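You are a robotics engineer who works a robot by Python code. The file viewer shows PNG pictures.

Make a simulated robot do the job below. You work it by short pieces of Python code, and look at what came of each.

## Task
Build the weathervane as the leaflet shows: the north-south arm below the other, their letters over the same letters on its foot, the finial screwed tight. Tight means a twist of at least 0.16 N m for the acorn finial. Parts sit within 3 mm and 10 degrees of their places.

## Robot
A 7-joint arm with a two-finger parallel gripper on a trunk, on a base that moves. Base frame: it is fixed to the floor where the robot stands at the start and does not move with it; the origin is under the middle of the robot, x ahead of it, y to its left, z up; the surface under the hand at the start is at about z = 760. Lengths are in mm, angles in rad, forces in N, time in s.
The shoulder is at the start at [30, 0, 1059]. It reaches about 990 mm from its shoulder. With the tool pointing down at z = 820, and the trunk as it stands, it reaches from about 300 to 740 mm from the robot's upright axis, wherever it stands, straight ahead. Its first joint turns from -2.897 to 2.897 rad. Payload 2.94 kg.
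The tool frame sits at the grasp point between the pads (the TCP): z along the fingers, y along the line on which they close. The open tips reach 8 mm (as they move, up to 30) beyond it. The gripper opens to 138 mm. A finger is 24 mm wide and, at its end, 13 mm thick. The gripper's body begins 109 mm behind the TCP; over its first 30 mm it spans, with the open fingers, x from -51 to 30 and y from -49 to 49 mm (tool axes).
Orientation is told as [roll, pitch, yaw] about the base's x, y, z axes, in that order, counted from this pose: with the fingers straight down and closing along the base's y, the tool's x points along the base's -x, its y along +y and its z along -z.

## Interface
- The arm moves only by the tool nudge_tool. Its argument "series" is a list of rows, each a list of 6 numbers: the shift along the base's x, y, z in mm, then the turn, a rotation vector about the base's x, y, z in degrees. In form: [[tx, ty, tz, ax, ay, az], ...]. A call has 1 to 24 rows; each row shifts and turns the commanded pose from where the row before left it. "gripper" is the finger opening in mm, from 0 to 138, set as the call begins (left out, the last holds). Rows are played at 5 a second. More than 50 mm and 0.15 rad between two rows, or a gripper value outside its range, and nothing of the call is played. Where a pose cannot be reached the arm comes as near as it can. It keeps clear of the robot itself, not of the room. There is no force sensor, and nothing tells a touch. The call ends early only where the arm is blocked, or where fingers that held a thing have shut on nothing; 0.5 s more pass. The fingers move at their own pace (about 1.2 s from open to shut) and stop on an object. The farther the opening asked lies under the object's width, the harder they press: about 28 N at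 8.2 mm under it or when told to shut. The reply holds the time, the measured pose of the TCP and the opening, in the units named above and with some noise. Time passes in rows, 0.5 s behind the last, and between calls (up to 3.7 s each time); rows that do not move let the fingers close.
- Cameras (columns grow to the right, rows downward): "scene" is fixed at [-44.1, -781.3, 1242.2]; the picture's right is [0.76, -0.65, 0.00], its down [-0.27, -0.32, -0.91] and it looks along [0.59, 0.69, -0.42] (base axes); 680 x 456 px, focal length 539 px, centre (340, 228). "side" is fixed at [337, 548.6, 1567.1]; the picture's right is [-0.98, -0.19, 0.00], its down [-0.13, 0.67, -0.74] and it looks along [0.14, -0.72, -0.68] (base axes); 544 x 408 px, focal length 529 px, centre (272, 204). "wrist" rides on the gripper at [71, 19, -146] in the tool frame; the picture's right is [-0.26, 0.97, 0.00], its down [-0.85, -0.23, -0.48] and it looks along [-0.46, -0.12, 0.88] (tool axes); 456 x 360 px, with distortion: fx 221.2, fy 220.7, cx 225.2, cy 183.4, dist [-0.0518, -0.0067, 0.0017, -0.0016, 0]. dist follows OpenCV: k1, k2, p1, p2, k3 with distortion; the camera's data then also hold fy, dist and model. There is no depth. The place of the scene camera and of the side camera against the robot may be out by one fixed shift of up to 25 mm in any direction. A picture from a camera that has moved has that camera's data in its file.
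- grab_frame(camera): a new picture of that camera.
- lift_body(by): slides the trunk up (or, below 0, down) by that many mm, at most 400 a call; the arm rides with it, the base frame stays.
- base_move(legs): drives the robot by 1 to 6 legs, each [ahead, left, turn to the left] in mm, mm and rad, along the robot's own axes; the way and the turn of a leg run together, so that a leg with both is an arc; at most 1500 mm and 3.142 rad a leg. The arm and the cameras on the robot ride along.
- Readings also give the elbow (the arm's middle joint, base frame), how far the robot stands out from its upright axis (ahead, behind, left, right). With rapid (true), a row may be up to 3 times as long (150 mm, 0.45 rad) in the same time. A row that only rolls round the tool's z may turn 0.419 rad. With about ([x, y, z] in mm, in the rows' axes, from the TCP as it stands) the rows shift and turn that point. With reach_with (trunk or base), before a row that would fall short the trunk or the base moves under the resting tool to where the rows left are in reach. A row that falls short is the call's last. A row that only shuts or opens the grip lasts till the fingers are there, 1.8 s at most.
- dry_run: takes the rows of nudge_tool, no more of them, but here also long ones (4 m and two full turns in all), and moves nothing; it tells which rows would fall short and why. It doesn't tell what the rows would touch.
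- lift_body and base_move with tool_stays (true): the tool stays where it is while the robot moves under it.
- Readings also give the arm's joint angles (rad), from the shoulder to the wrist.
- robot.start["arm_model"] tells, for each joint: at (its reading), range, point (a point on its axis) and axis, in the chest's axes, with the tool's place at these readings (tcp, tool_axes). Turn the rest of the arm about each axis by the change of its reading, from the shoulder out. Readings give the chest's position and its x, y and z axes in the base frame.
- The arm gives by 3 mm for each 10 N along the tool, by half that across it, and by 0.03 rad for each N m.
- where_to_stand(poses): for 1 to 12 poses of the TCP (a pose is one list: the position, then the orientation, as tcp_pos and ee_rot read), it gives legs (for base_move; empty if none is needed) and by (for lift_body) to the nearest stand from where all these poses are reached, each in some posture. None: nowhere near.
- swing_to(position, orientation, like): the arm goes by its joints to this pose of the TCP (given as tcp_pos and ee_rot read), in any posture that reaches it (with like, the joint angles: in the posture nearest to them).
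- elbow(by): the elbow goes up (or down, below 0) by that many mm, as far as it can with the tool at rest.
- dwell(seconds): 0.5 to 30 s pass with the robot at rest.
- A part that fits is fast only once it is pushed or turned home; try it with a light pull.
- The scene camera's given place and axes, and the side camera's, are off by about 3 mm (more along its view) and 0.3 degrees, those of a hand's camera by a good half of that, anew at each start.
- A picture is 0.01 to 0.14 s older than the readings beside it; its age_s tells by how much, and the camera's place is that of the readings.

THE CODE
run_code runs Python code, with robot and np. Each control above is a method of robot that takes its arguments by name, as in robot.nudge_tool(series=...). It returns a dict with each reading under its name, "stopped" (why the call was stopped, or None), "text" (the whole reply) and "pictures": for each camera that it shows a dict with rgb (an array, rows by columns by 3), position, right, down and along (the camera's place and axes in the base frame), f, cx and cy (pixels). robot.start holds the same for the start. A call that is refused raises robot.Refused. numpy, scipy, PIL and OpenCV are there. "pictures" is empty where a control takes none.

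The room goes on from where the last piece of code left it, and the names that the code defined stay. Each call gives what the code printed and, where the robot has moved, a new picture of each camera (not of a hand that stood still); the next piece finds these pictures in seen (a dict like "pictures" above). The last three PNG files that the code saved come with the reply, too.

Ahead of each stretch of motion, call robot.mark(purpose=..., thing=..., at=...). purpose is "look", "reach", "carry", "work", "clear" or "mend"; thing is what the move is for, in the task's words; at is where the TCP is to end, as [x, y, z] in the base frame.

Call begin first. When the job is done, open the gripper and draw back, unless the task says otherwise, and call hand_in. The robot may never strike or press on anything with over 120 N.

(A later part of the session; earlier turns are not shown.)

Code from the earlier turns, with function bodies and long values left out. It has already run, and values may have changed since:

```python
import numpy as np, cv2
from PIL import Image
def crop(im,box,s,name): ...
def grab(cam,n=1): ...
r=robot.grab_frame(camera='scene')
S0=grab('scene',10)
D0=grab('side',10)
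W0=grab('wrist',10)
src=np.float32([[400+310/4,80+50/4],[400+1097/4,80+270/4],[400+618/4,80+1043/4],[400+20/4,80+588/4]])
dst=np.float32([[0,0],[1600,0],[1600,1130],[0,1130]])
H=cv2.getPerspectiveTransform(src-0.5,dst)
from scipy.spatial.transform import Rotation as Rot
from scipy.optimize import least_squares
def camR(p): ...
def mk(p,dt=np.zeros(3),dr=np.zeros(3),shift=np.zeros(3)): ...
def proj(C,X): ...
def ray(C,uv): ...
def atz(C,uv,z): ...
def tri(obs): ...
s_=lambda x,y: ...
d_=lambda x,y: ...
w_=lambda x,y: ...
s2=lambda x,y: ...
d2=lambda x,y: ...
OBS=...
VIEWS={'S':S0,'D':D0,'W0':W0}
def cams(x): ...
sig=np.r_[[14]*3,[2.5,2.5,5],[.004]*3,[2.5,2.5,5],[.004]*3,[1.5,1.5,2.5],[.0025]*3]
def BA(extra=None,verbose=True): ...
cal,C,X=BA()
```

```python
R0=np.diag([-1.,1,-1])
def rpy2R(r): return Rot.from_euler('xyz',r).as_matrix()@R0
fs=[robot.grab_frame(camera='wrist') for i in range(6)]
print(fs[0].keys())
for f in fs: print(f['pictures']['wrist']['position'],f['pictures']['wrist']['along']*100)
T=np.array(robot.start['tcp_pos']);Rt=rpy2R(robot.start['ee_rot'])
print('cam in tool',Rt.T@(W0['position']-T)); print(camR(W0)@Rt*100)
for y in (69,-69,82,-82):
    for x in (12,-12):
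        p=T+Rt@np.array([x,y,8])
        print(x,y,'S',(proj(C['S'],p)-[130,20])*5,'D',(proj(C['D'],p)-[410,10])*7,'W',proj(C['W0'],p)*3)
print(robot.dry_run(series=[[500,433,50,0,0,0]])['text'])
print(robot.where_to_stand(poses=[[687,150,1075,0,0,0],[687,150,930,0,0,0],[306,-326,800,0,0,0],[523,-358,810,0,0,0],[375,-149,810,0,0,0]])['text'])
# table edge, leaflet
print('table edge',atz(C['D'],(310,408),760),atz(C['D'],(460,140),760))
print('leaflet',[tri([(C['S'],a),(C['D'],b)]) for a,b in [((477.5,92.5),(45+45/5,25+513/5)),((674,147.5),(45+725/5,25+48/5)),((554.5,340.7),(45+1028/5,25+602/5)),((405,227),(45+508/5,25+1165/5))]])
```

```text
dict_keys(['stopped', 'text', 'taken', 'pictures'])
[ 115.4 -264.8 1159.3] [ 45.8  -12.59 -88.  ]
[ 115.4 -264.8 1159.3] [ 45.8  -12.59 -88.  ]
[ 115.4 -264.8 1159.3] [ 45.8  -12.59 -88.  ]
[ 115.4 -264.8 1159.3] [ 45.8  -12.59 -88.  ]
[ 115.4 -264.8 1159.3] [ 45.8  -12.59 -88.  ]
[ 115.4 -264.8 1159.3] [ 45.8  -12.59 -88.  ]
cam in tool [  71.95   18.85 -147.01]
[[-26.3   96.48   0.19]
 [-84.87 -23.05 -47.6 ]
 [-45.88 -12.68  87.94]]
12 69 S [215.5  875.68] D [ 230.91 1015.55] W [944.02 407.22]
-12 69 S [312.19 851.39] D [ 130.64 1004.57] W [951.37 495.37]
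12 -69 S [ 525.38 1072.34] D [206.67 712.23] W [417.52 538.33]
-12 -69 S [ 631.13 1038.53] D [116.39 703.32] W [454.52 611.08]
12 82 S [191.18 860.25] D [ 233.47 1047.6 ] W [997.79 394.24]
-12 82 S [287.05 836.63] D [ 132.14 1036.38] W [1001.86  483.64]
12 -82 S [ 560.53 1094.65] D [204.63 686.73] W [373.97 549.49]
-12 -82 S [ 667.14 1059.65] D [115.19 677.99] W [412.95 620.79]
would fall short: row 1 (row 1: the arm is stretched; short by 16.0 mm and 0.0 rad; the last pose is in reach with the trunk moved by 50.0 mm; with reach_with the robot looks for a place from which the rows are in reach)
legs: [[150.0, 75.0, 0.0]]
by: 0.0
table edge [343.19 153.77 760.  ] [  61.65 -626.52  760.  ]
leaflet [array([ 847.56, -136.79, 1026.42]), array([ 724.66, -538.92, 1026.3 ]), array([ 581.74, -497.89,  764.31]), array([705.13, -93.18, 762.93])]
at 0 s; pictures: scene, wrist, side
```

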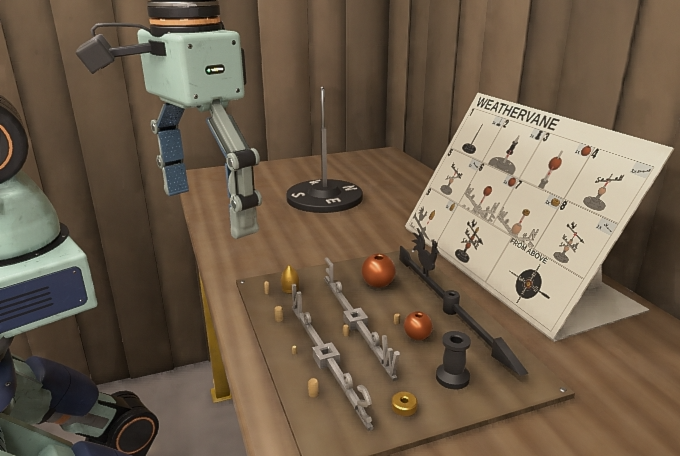

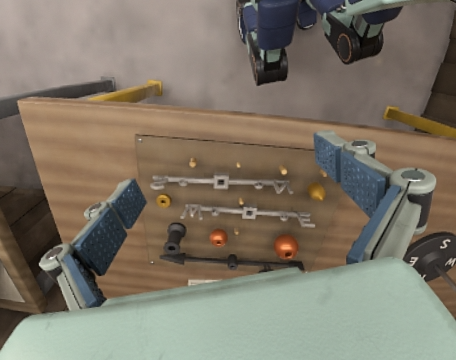

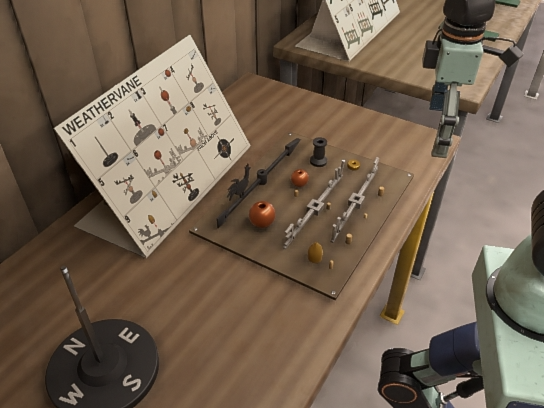

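```python
from PIL import ImageDraw
def zoom(im,box,s,name=None,marks=None,lines=None,gamma=1.0,grid=None):
    x0,y0,x1,y1=[int(v) for v in box]
    c=Image.fromarray((255*(im/255.)**gamma).astype(np.uint8)).crop((x0,y0,x1,y1)).resize(((x1-x0)*s,(y1-y0)*s),Image.BICUBIC)
    d=ImageDraw.Draw(c)
    if grid:
        for x in range((x0//grid+1)*grid,x1,grid):
            d.text(((x-x0)*s+2,0),str(x),fill=(255,255,0))
            for y in range((y0//grid+1)*grid,y1,grid):
                d.ellipse([(x-x0)*s-1,(y-y0)*s-1,(x-x0)*s+1,(y-y0)*s+1],fill=(255,255,0))
        for y in range((y0//grid+1)*grid,y1,grid): d.text((0,(y-y0)*s+2),str(y),fill=(255,255,0))
    for m in (marks if marks is not None else []):
        u,v=(m[0]-x0)*s,(m[1]-y0)*s; d.line([u-5,v,u+5,v],fill=(0,255,0)); d.line([u,v-5,u,v+5],fill=(0,255,0))
    for L in (lines or []):
        d.line([((p[0]-x0)*s,(p[1]-y0)*s) for p in L],fill=(0,255,255))
    if name: c.save(name)
    return c
def hcat(ims,name):
    W=sum(i.width for i in ims);H=max(i.height for i in ims);o=Image.new('RGB',(W,H));x=0
    for i in ims:o.paste(i,(x,0));x+=i.width
    o.save(name)
hcat([zoom(W0['rgb'],(100,170,160,240),12,grid=10),zoom(W0['rgb'],(300,120,360,190),12,grid=10)],'a.png')
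hcat([zoom(S0['rgb'],(430,325,476,393),14,grid=10,gamma=.6),zoom(D0['rgb'],(303,130,337,172),20,grid=10,gamma=.6)],'b.png')
hcat([zoom(S0['rgb'],(155,155,200,205),12,grid=10),zoom(S0['rgb'],(222,195,267,245),12,grid=10),zoom(D0['rgb'],(422,85,462,165),10,grid=10)],'c.png')
```

```text
at 0 s; pictures: a.png, b.png, c.png
```

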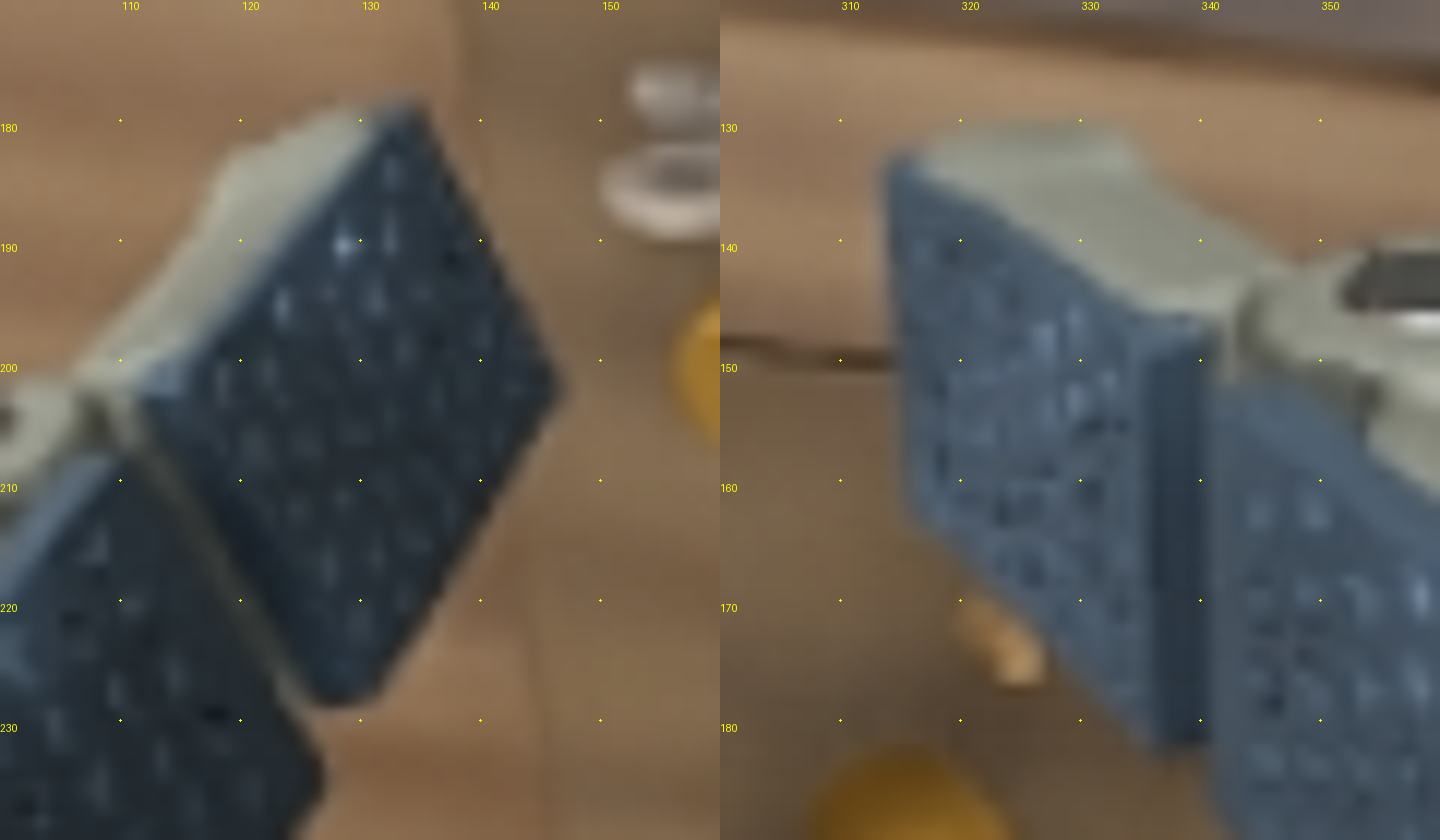

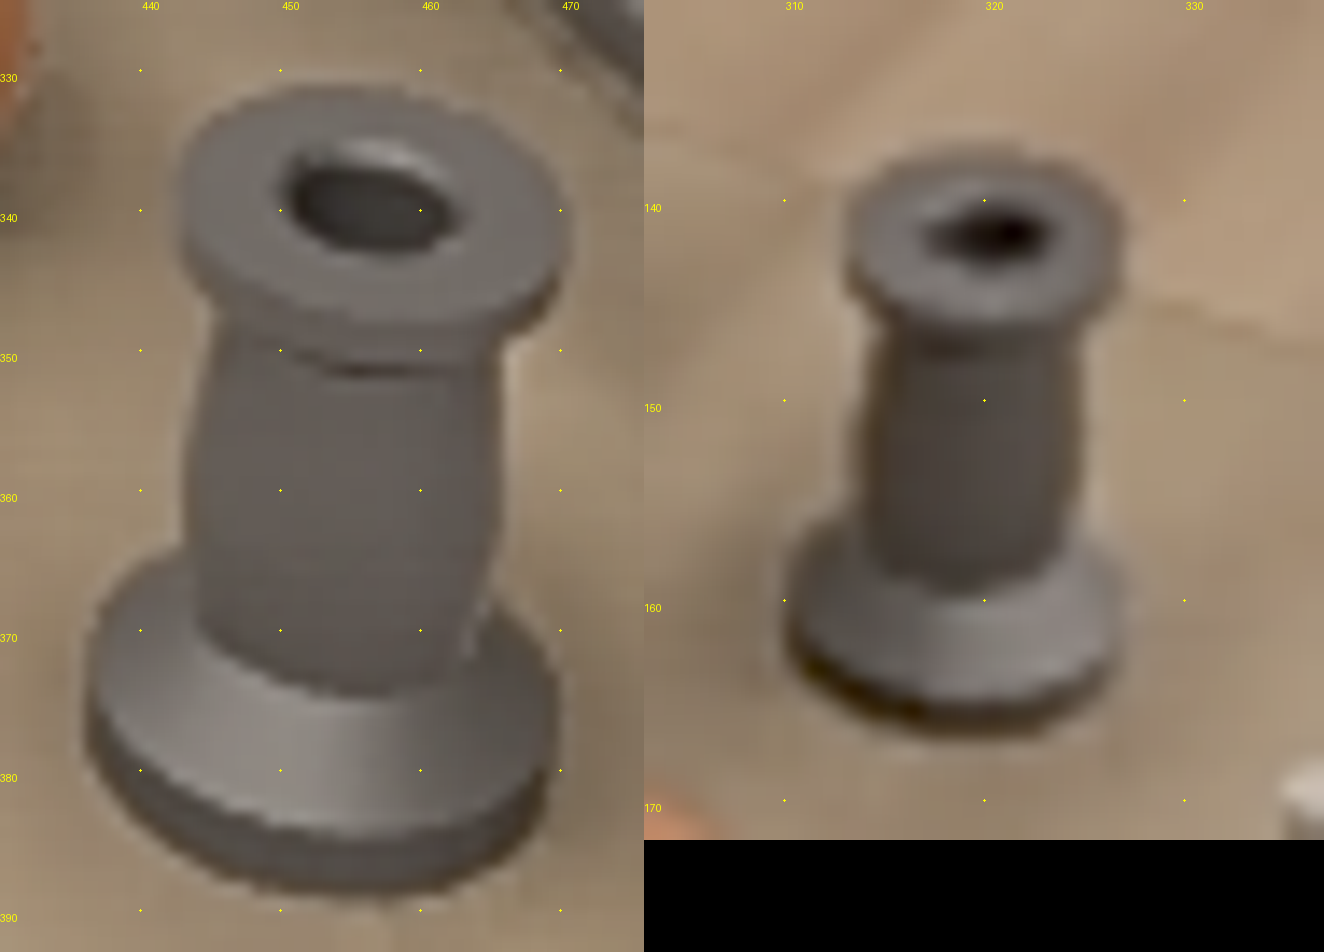

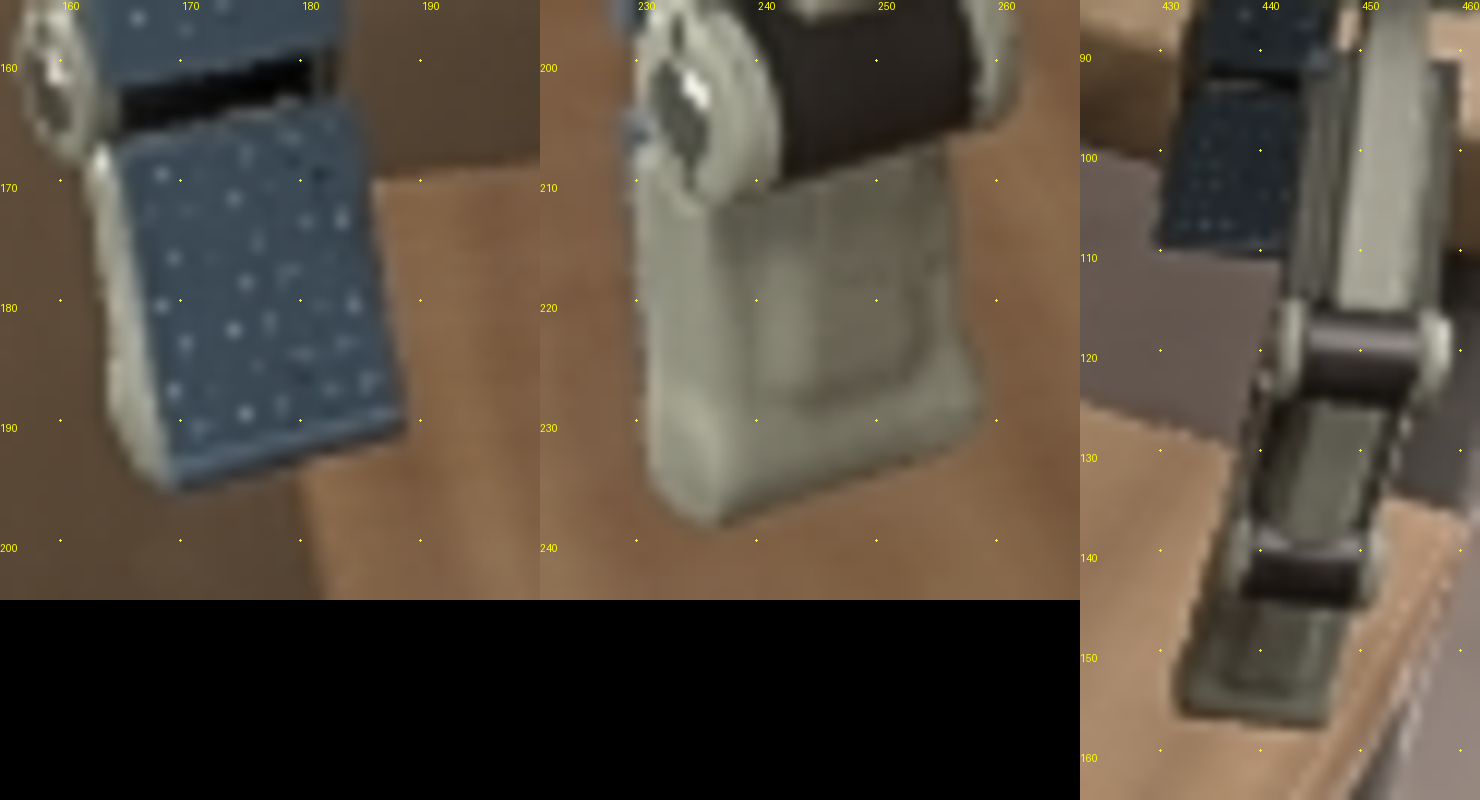

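```python
MR=camR(W0)@R0; Mt=np.array([71.1,19.0,-146.4])
def toolpose(W):
    R=camR(W).T@MR; return np.array(W['position'])-R@Mt,R
# tool-frame features: g = [a,b,z1,z2, hw,ho,zt]
g0=np.array([22,49,-170,-120,12,69,8.]); gs=np.array([5,1.5,20,20,.5,1,1.])
def gp(g,key):
    t,sx,sy=key[:3]
    if t=='su': return np.array([sx*g[0],sy*g[1],g[2]])
    if t=='sl': return np.array([sx*g[0],sy*g[1],g[3]])
    if t=='tip': return np.array([sx*g[4],sy*g[5],g[6]])
s3=lambda x,y:(130+x/5,20+y/5); d3=lambda x,y:(410+x/7,10+y/7)
GOBS=[('W0','S',('su',1,-1),s3(301,131),.4),('W0','S',('su',-1,-1),s3(519,112),.4),('W0','S',('sl',1,-1),s3(330,382),.4),('W0','S',('sl',-1,-1),s3(540,352),.4),
('W0','D',('su',-1,1),d3(267,301),.4),('W0','D',('su',1,1),d3(466,323),.4),('W0','D',('sl',-1,1),d3(225,477),.4),('W0','D',('sl',1,1),d3(417,496),.4),
('W0','S',('tip',1,1),(169.3,196.2),.8),('W0','S',('tip',-1,1),(189,191.2),.8),('W0','D',('tip',-1,-1),(429.3,109.7),.8),
('W0','W0',('tip',1,1),(313.6,132.5),.8),('W0','W0',('tip',-1,1),(315.6,163),.8),('W0','W0',('tip',1,-1),(134.7,177.8),.8),('W0','W0',('tip',-1,-1),(147.2,202.3),.8)]
def BA(verbose=True):
    names=list(OBS); C=cams(np.zeros(21)); ng=len(g0); n0=21+ng
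    X0=np.array([tri([(C[k],v) for k,v in OBS[n].items()]) for n in names])
    TP={k:toolpose(v) for k,v in VIEWS.items() if k[0]=='W'}
    def f(p):
        C=cams(p[:21]); g=p[21:n0]; X=dict(zip(names,p[n0:].reshape(-1,3))); r=[p[:21]/sig,(g-g0)/gs]
        for n,x in X.items():
            for k,v in OBS[n].items(): r.append((proj(C[k],x)-v)/0.35)
        for w,k,key,uv,s in GOBS:
            t,R=TP[w]; r.append((proj(C[k],t+R@gp(g,key))-uv)/s)
        zz=np.array([X[n][2] for n in ['A','B','C','Dd']]); r.append((zz-zz.mean())/.2)
        r.append((X['rod']-X['sq'])[:2]/.3)
        return np.concatenate(r)
    s=least_squares(f,np.r_[np.zeros(21),g0,X0.ravel()],x_scale=np.r_[sig,np.ones(ng+X0.size)],loss='soft_l1',f_scale=2)
    sd=np.sqrt(np.diag(np.linalg.inv(s.jac.T@s.jac)))
    C=cams(s.x[:21]); X=dict(zip(names,s.x[n0:].reshape(-1,3))); g=s.x[21:n0]
    if verbose:
        print('cost',s.cost,'shift',s.x[:3],sd[:3]); print(s.x[:21]/sig); print('g',g)
        for i,n in enumerate(names): print(n,X[n],sd[n0+3*i:n0+3+3*i],{k:np.round(proj(C[k],X[n])-v,1).tolist() for k,v in OBS[n].items()})
        print([(w,k,np.round(proj(C[k],TP[w][0]+TP[w][1]@gp(g,key))-uv,1).tolist()) for w,k,key,uv,_ in GOBS])
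    return s.x[:21],C,X,g
sig[15:18]=2; sig[18:21]=.0035
cal,C,X,g=BA()
def circ(c,r,n=48,R=np.eye(3)):
    a=np.linspace(0,2*np.pi,n); return np.asarray(c)+ (np.c_[r*np.cos(a),r*np.sin(a),0*a])@R.T
p=X['sleeve']
L=[circ(p,16),circ(p,7.5),circ(p-[0,0,5],16),circ(p-[0,0,56],21),circ(p-[0,0,62],21),circ(p-[0,0,32],13.5)]
hcat([zoom(S0['rgb'],(430,325,476,393),14,gamma=.6,lines=[proj(C['S'],l) for l in L]),zoom(D0['rgb'],(303,130,337,172),20,gamma=.6,lines=[proj(C['D'],l) for l in L])],'b.png')
```

```text
cost 14.827793749470452 shift [ -4.27   2.2  -11.7 ] [2.35 2.78 2.77]
[-0.3   0.16 -0.84 -0.05  0.52  0.34  0.2   0.8  -1.62 -0.03 -0.26 -0.61  0.22 -0.7  -0.37  0.88  0.64  0.74  0.83  0.09  1.07]
g [  21.08   47.85 -165.05 -122.87   12.03   69.23    7.78]
A [333.57 -71.37 766.75] [1.12 1.34 1.84] {'S': [0.1, -0.1], 'D': [0.1, 0.0]}
B [ 634.33 -183.08  766.76] [2.34 1.33 1.85] {'S': [0.1, -0.2], 'D': [-0.0, -0.0], 'W0': [-0.1, -0.3]}
C [ 495.25 -558.58  766.77] [1.9  1.75 1.85] {'S': [0.0, 0.0], 'D': [0.0, -0.3], 'W0': [0.2, -0.2]}
Dd [ 194.68 -448.37  766.78] [0.92 1.28 1.85] {'D': [-0.2, 0.1], 'W0': [-0.1, -0.1]}
big [ 501.07 -226.76  792.37] [1.7  1.12 1.8 ] {'S': [-0.1, -0.2], 'D': [-0.2, 0.1], 'W0': [-0.4, -0.1]}
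small [ 442.03 -367.65  785.16] [1.5  1.1  1.79] {'S': [-0.0, -0.1], 'D': [-0.1, 0.1], 'W0': [-0.2, -0.1]}
sleeve [ 409.48 -456.45  827.06] [1.38 1.24 1.63] {'S': [-0.1, 0.1], 'D': [0.0, 0.1], 'W0': [-0.1, 0.4]}
collar [ 324.89 -452.27  779.18] [1.1  1.18 1.79] {'S': [-0.0, 0.1], 'D': [0.1, -0.1], 'W0': [0.1, 0.2]}
NS [ 309.73 -324.9   783.9 ] [0.97 0.87 1.72] {'S': [0.0, 0.1], 'D': [0.3, 0.0], 'W0': [0.2, 0.2]}
EW [ 395.5  -287.37  783.45] [1.27 0.95 1.75] {'S': [-0.0, 0.1], 'D': [0.0, -0.0], 'W0': [0.1, 0.1]}
arrow [ 527.54 -356.94  797.07] [1.86 1.19 1.8 ] {'S': [0.0, 0.1], 'D': [0.2, 0.1], 'W0': [0.1, 0.4]}
fin [ 378.61 -147.66  813.96] [1.17 1.06 1.64] {'S': [0.0, -0.1], 'D': [-0.1, -0.0], 'W0': [-0.0, -0.2]}
rod [ 691.27  151.32 1016.02] [2.62 2.14 1.68] {'S': [-0.0, 0.1], 'D': [-0.2, -0.1]}
sq [691.34 151.34 924.92] [2.63 2.14 1.9 ] {'S': [-0.3, 0.2], 'D': [0.0, -0.2]}
lN [751.88 129.58 774.15] [3.07 2.16 2.41] {'S': [-0.1, 0.1], 'D': [-0.0, -0.1]}
lE [669.43  92.17 774.92] [2.61 1.98 2.27] {'S': [-0.1, 0.1], 'D': [-0.0, -0.0]}
lS [631.55 173.99 773.75] [2.48 2.21 2.35] {'S': [-0.1, 0.0], 'D': [-0.0, -0.0]}
lW [713.05 213.44 776.58] [2.96 2.42 2.53] {'S': [0.5, -0.3], 'D': [0.2, 0.2]}
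[('W0', 'S', [-0.0, -0.1]), ('W0', 'S', [0.1, -0.0]), ('W0', 'S', [0.1, 0.1]), ('W0', 'S', [-0.0, -0.0]), ('W0', 'D', [-0.0, 0.5]), ('W0', 'D', [0.1, -0.2]), ('W0', 'D', [-0.1, 0.0]), ('W0', 'D', [0.0, -0.1]), ('W0', 'S', [0.2, -0.1]), ('W0', 'S', [0.1, -0.1]), ('W0', 'D', [-0.1, -0.1]), ('W0', 'W0', [-0.2, 0.1]), ('W0', 'W0', [0.3, -0.2]), ('W0', 'W0', [-0.1, -0.4]), ('W0', 'W0', [0.2, -0.1])]
at 0 s; pictures: b.png
```

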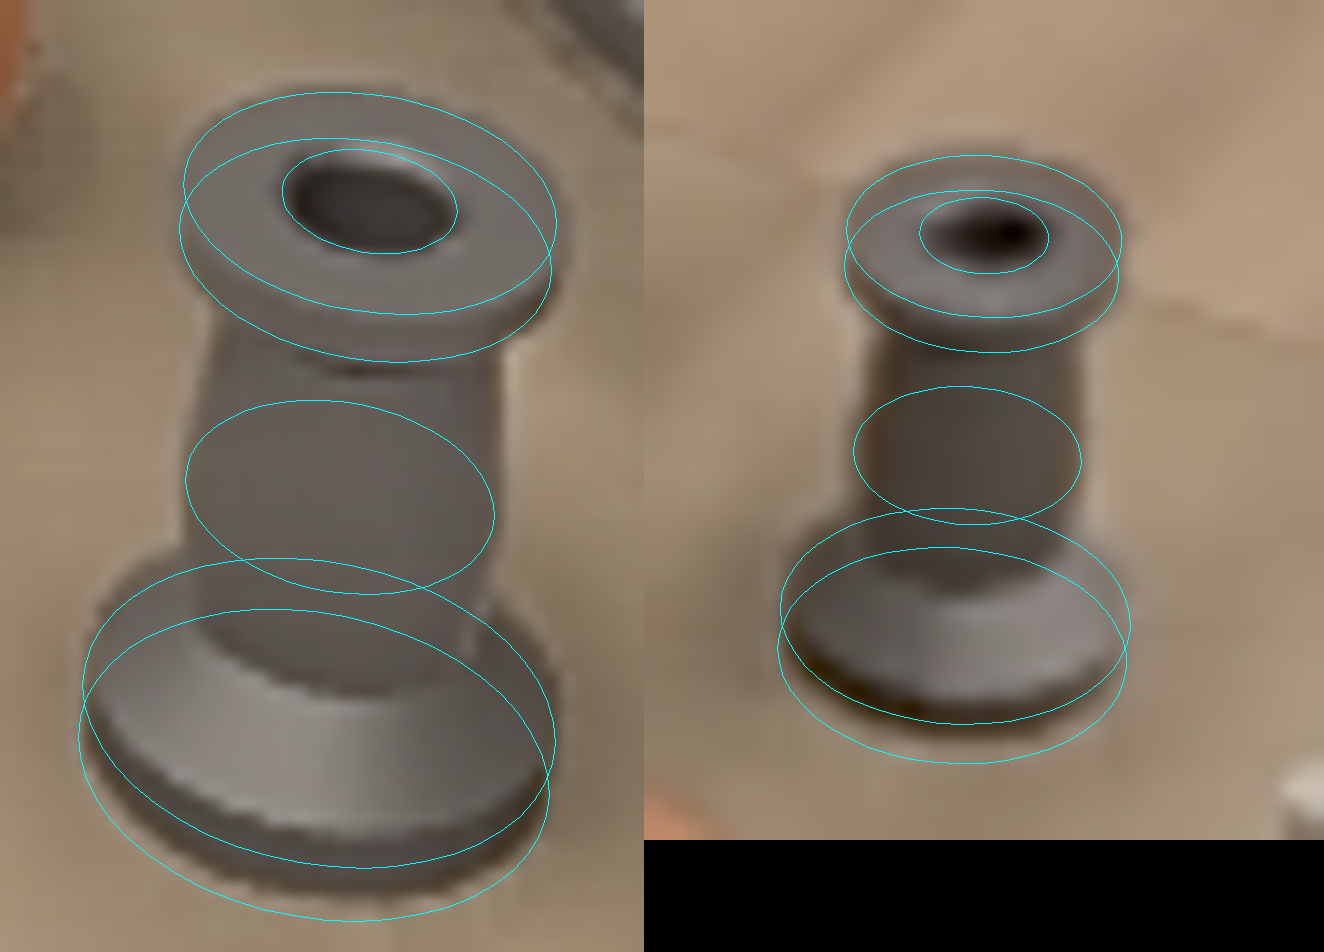

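```python
def sph(Cm,c,r,n=48):
    d=c-Cm['c'];D=np.linalg.norm(d);d=d/D;u=np.cross(d,[0,0,1.]);u/=np.linalg.norm(u);v=np.cross(d,u)
    a=np.linspace(0,2*np.pi,n);rr=r*np.sqrt(1-r*r/D/D)
    return c-d*r*r/D+rr*(np.outer(np.cos(a),u)+np.outer(np.sin(a),v))
def Rz(a): return Rot.from_euler('z',a,degrees=True).as_matrix()
def sq(c,h,a,h2=None):
    h2=h2 or h
    return np.asarray(c)+np.array([[h,h2,0],[-h,h2,0],[-h,-h2,0],[h,-h2,0],[h,h2,0]])@Rz(a).T
ez=np.array([0,0,1.])
def view(Cm,im,c,rad,L=None,size=480,gamma=.7,marks=None,grid=None):
    uv=proj(Cm,c); px=int(np.ceil(rad*Cm['f']/((c-Cm['c'])@Cm['R'][2]))); s=max(1,int(round(size/(2*px))))
    return zoom(im,(int(uv[0])-px,int(uv[1])-px,int(uv[0])+px,int(uv[1])+px),s,lines=[proj(Cm,l) for l in (L or [])],gamma=gamma,marks=None if marks is None else proj(Cm,np.array(marks)),grid=grid)
def models(Cm):
    return {'big':[sph(Cm,X['big'],26),circ(X['big']+24.5*ez,7.5)],
    'small':[sph(Cm,X['small'],19),circ(X['small']+18*ez,5)],
    'collar':[circ(X['collar'],15),circ(X['collar'],4.5),circ(X['collar']-12*ez,15)],
    'NS':[sq(X['NS'],14,72),sq(X['NS'],5.5,72),sq(X['NS']-16*ez,14,72)],
    'arrow':[circ(X['arrow'],11),circ(X['arrow'],4.5),circ(X['arrow']-30*ez,11)],
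    'fin':[circ(X['fin']-30*ez,14),circ(X['fin']-46*ez,11)]}
for nm,ks in (('a.png',['big','small']),('b.png',['collar','NS']),('c.png',['arrow','fin'])):
    hcat([view(C[c],VIEWS[c]['rgb'],X[k]-ez*({'fin':22,'arrow':12}.get(k,4)),32,models(C[c])[k],size=440) for k in ks for c in 'SD'],nm)
```

```text
at 0 s; pictures: a.png, b.png, c.png
```

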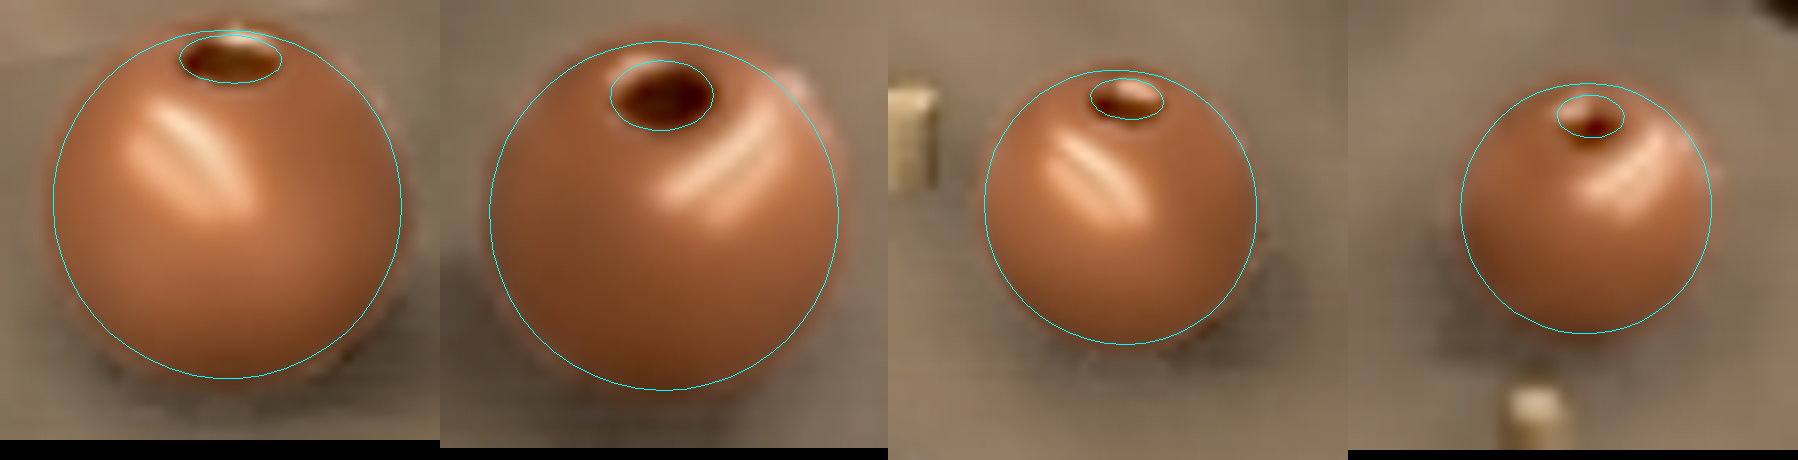

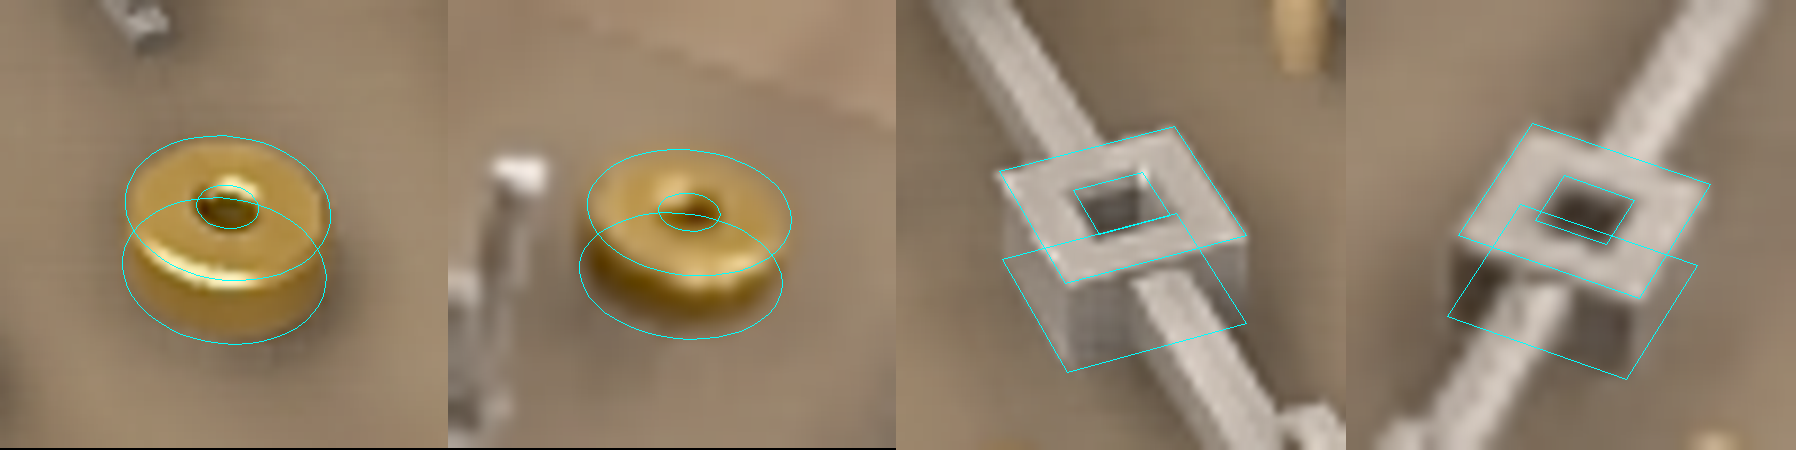

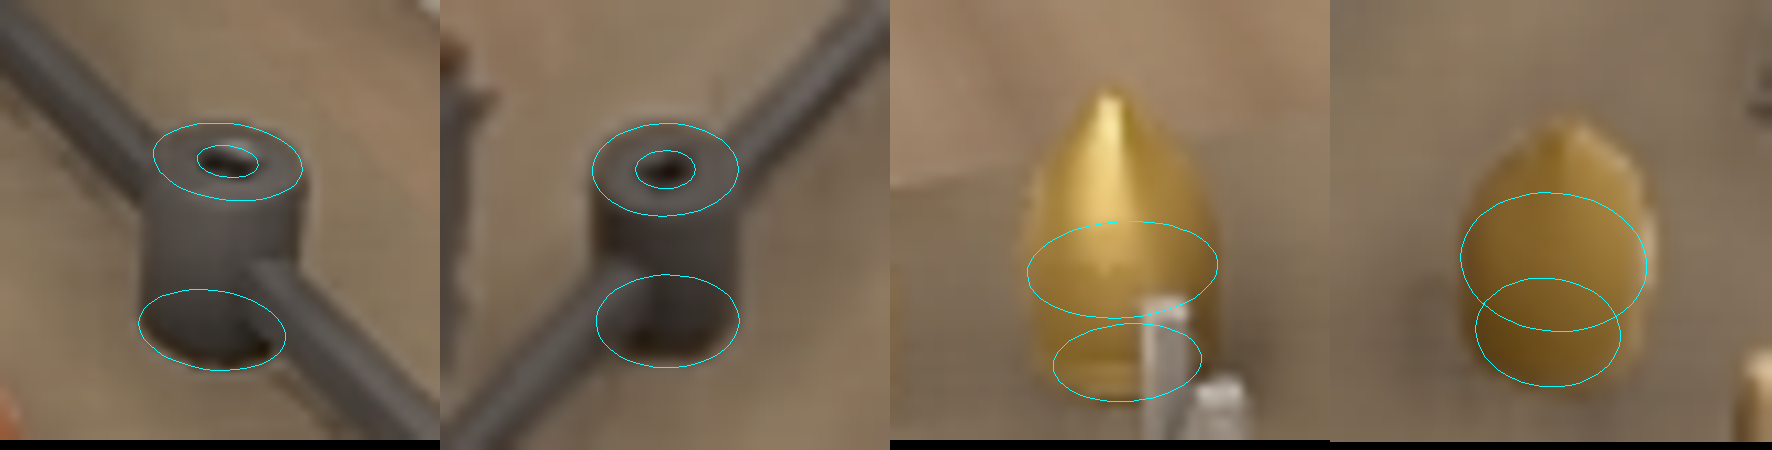

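```python
def Rtool(yaw,tilt=0,roll=0):
    return Rz(yaw)@Rot.from_euler('y',-tilt,degrees=True).as_matrix()@Rot.from_euler('x',roll,degrees=True).as_matrix()@R0
def now():
    return toolpose(robot.grab_frame(camera='wrist')['pictures']['wrist'])
def plan(p0,Ra,pts,Rb=None,v=45,acc=14,blend=60,rot_span=(0,1),rv=None,wmax=.14,n=None):
    """rounded polyline from p0 through pts, eased; turn spread over rot_span of the way"""
    W=[np.array(p0,float)]+[np.array(p,float) for p in pts]; Q=[W[0]]
    bl=blend if np.ndim(blend) else [blend]*len(W)
    for i in range(1,len(W)-1):
        a,b,c=W[i-1:i+2]; la=np.linalg.norm(a-b); lc=np.linalg.norm(c-b)
        da=min(bl[i-1],la*(.5 if i>1 else .7)); dc=min(bl[i-1],lc*(.5 if i<len(W)-2 else .7))
        A=b+(a-b)/la*da; B=b+(c-b)/lc*dc
        for t in np.linspace(0,1,15): Q.append((1-t)**2*A+2*t*(1-t)*b+t*t*B)
    Q.append(W[-1]); Q=np.array(Q); s=np.r_[0,np.cumsum(np.linalg.norm(np.diff(Q,axis=0),axis=1))]; Ltot=max(s[-1],1e-6)
    if rv is None: rv=Rot.from_matrix((Ra if Rb is None else Rb)@Ra.T).as_rotvec()
    for N in range(n or 1,200):
        i=np.arange(N); w=np.minimum(np.minimum(i+1,N-i)*acc,v).astype(float)
        if w.sum()<Ltot: continue
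        u=np.r_[0,np.cumsum(w)]/w.sum()
        t=np.clip((u-rot_span[0])/(rot_span[1]-rot_span[0]),0,1)
        if np.max(np.diff(t))*np.linalg.norm(rv)<=wmax: break
    Pp=np.array([np.interp(u*s[-1],s,Q[:,k]) for k in range(3)]).T
    return np.c_[np.diff(Pp,axis=0),np.degrees(np.outer(np.diff(t),rv))]
LOG=[]
def play(rows,gripper=None,quiet=False):
    rows=np.asarray(rows); k=int(np.ceil(len(rows)/24))
    for ch in np.array_split(rows,k):
        kw={} if gripper is None else {'gripper':gripper}
        r=robot.nudge_tool(series=np.round(ch,4).tolist(),**kw)
        t,R=now(); LOG.append((r['tcp_pos'],r['ee_rot'],t,R,r['joint angles'],r['width']))
        if r['stopped']: print('STOPPED',r['stopped']); break
    if not quiet:
        print('rows',len(rows),'t',r['time'],'tcp',r['tcp_pos'],'cam-tcp',t,'rpy',np.degrees(r['ee_rot']),Rot.from_matrix(R@R0).as_euler('xyz',degrees=True),'w',r['width'],'q',r['joint angles'],'chest',r['chest position'])
    return r
def snap(n=6):
    return grab('scene',n),grab('side',n),grab('wrist',n)
def wc(W): return mk(W,cal[15:18],cal[18:21])
GZ=16
Rg=Rtool(-48,35); G=X['sleeve']-4*ez; Tg=G-Rg[:,2]*GZ
pre=Tg-Rg[:,2]*25+ez*25
t,R=now()
rows=plan(t,R,[pre],Rg)
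print(pre,len(rows)); print(robot.dry_run(series=rows.tolist())['text'])
```

```text
[ 393.74 -438.97  881.64] 10
every row is in reach
at 0 s; pictures: scene, wrist, side
```

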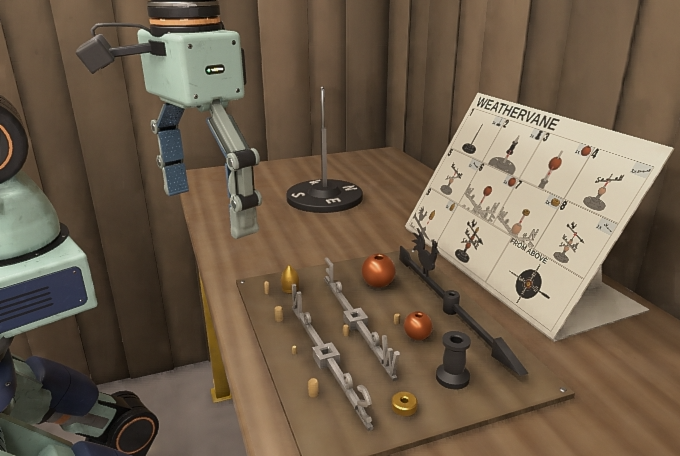

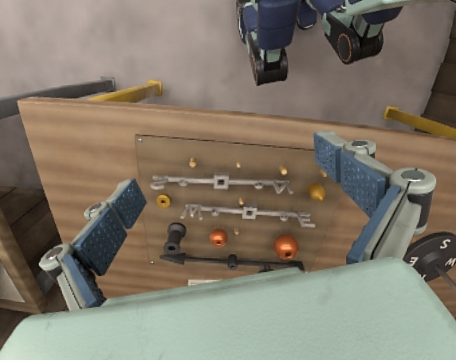

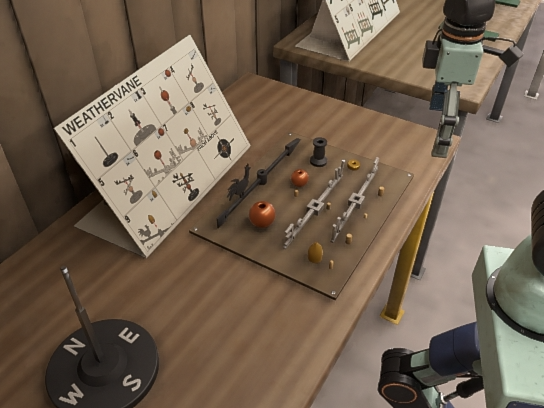

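```python
robot.mark(purpose='reach',thing='black sleeve',at=Tg.round(1).tolist())
r=play(rows,gripper=56)
S1,D1,W1=snap()
zoom(W1['rgb'],(0,0,456,360),3,'a.png',marks=[proj(wc(W1),X[k]) for k in ['sleeve','small','collar','C','arrow']],lines=[proj(wc(W1),circ(X['sleeve'],17)),proj(wc(W1),circ(X['sleeve']-59*ez,21))])
t,R=toolpose(W1)
gm=[t+R@gp(g,(a,b,c)) for a in('su','sl') for b in(1,-1) for c in (1,-1)]+[t+R@np.array([a*12,b*28,30]) for a in (1,-1) for b in (1,-1)]
view(C['S'],S1['rgb'],t-R[:,2]*70,130,marks=gm,size=1200,gamma=1,grid=20).save('b.png')
view(C['D'],D1['rgb'],t-R[:,2]*70,130,marks=gm,size=1100,gamma=1,grid=10).save('c.png')
```

```text
rows 10 t 2.6 tcp [391.9, -437.8, 882.0] cam-tcp [ 393.08 -439.48  882.88] rpy [ -0.06 -34.78 -47.9 ] [  0.01 -34.89 -47.8 ] w 55.6 q [0.627, 0.452, -0.316, 2.087, 1.515, 0.155, -1.497] chest [-0.3, 0.1, 1058.6]
at 3 s; pictures: scene, wrist, side, a.png, b.png, c.png
```

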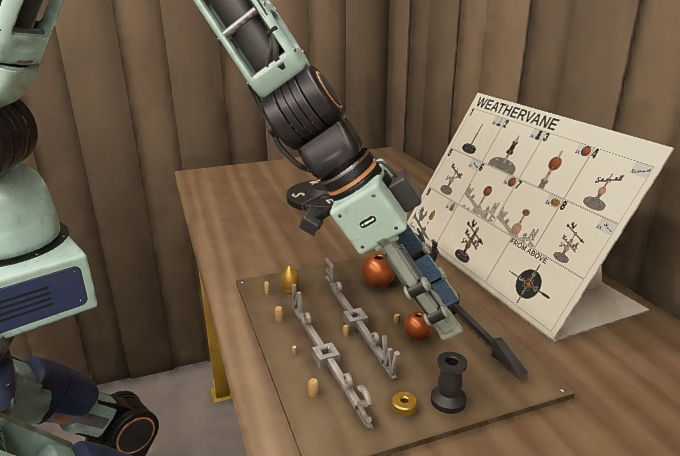

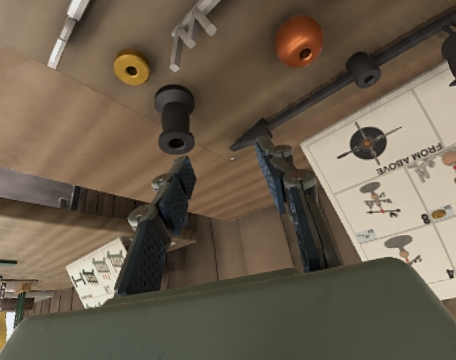

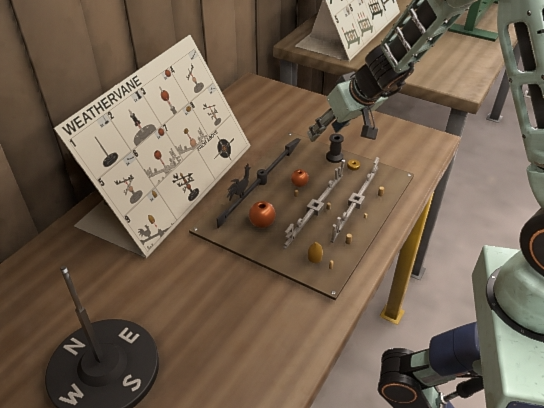

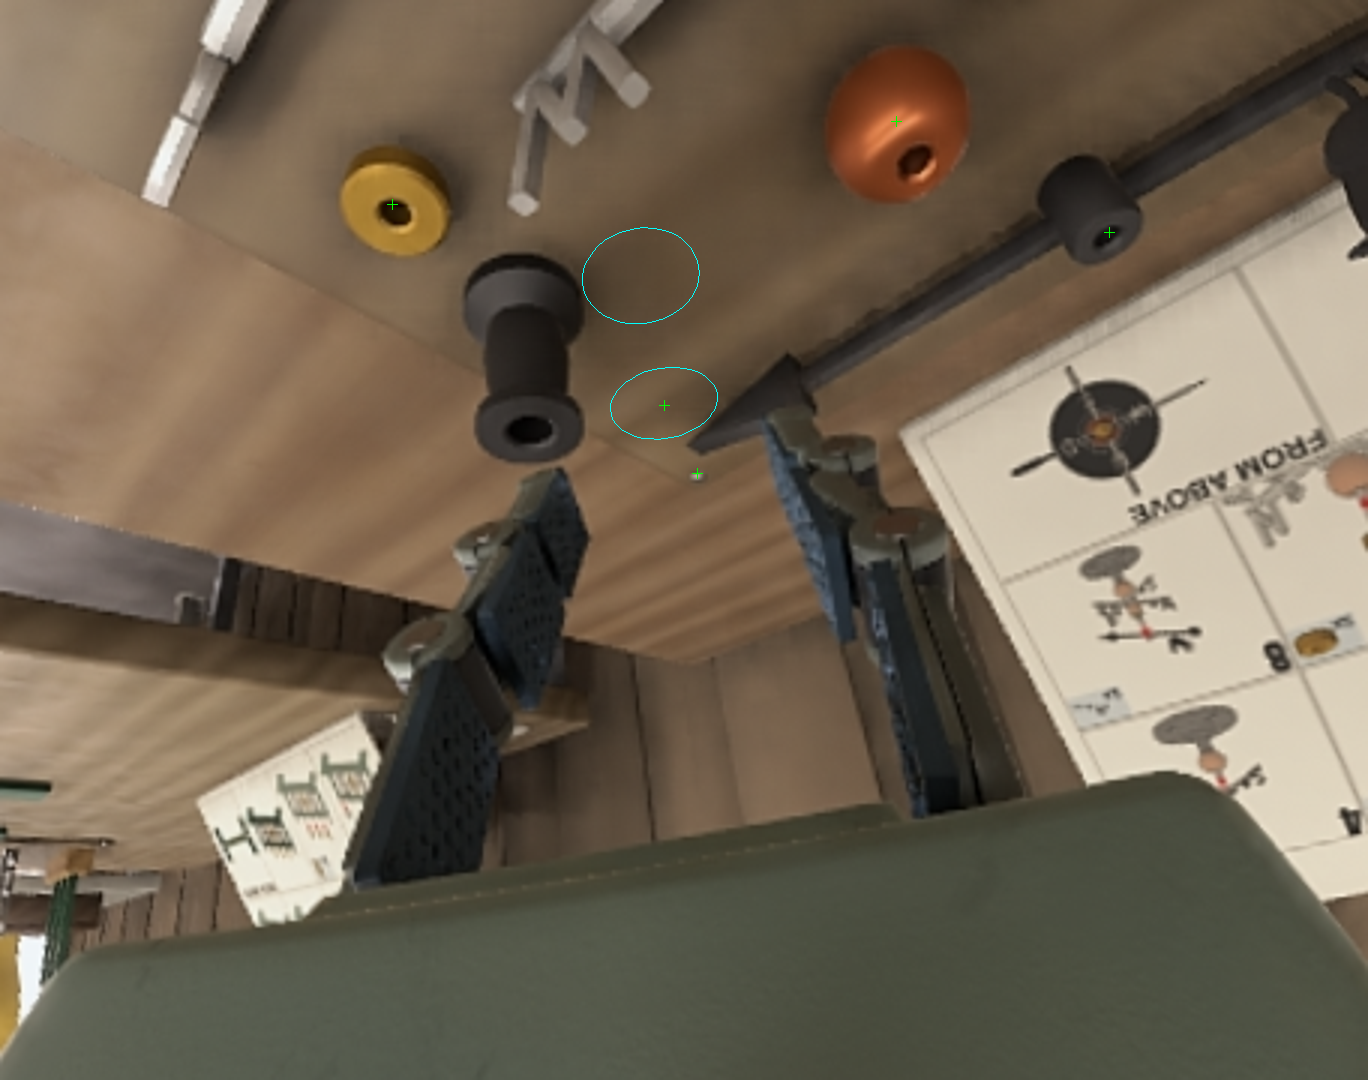

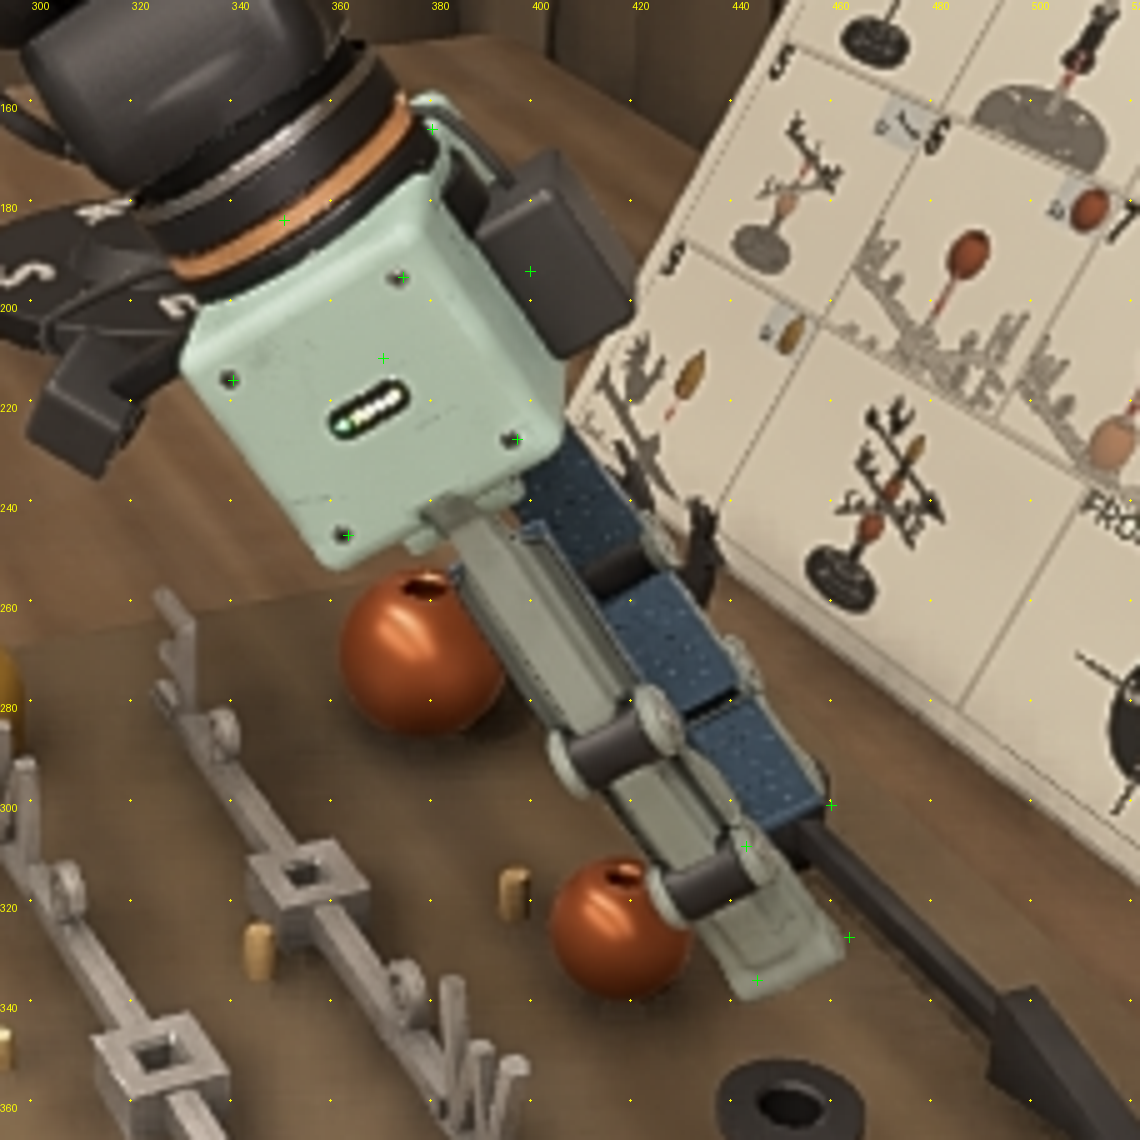

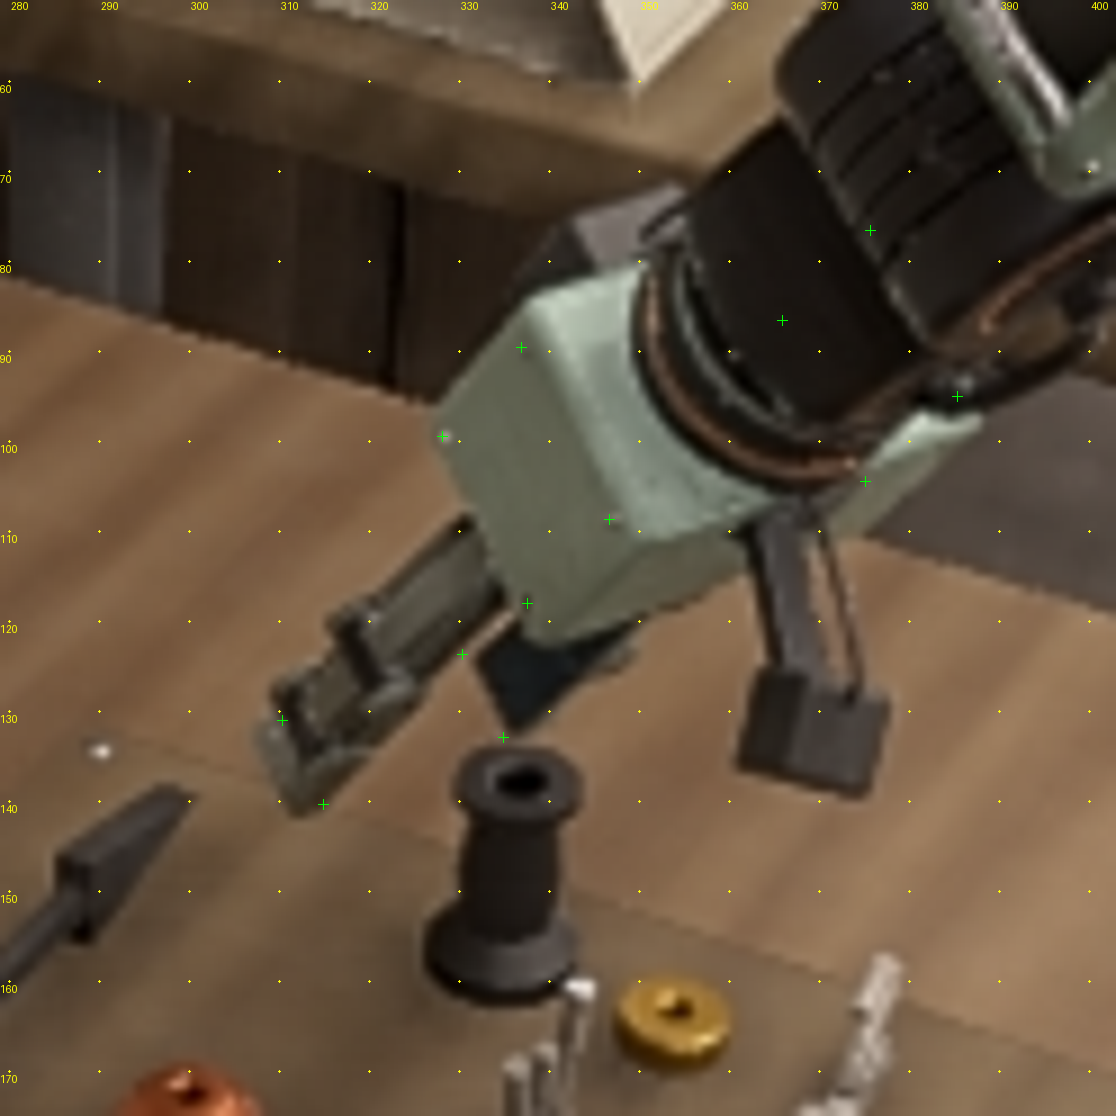

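```python
S1,D1,W1=snap()
print(toolpose(W1)[0],Rot.from_matrix(toolpose(W1)[1]@R0).as_euler('xyz',degrees=True))
def dif(a,b): return Image.fromarray(np.clip(np.abs(a['rgb'].astype(int)-b['rgb'])*4,0,255).astype(np.uint8))
hcat([dif(S0,S1),dif(D0,D1)],'a.png')
p=tri([(C['S'],(452,361.3)),(C['D'],(336.5,137.7)),(wc(W1),(529/3,429/3))]);print(p)
def slv(p): return [circ(p,17),circ(p,7.5),circ(p-6*ez,17),circ(p-53*ez,21),circ(p-59*ez,21)]
hcat([view(c,v['rgb'],p-30*ez,50,slv(p),size=600,grid=10) for c,v in((C['S'],S1),(C['D'],D1),(wc(W1),W1))],'b.png')
zoom(W1['rgb'],(100,5,390,195),6,'c.png',grid=10,gamma=.7)
```

```text
[ 393.08 -439.48  882.88] [  0.01 -34.89 -47.8 ]
[ 373.04 -479.72  827.37]
at 3 s; pictures: a.png, b.png, c.png
```

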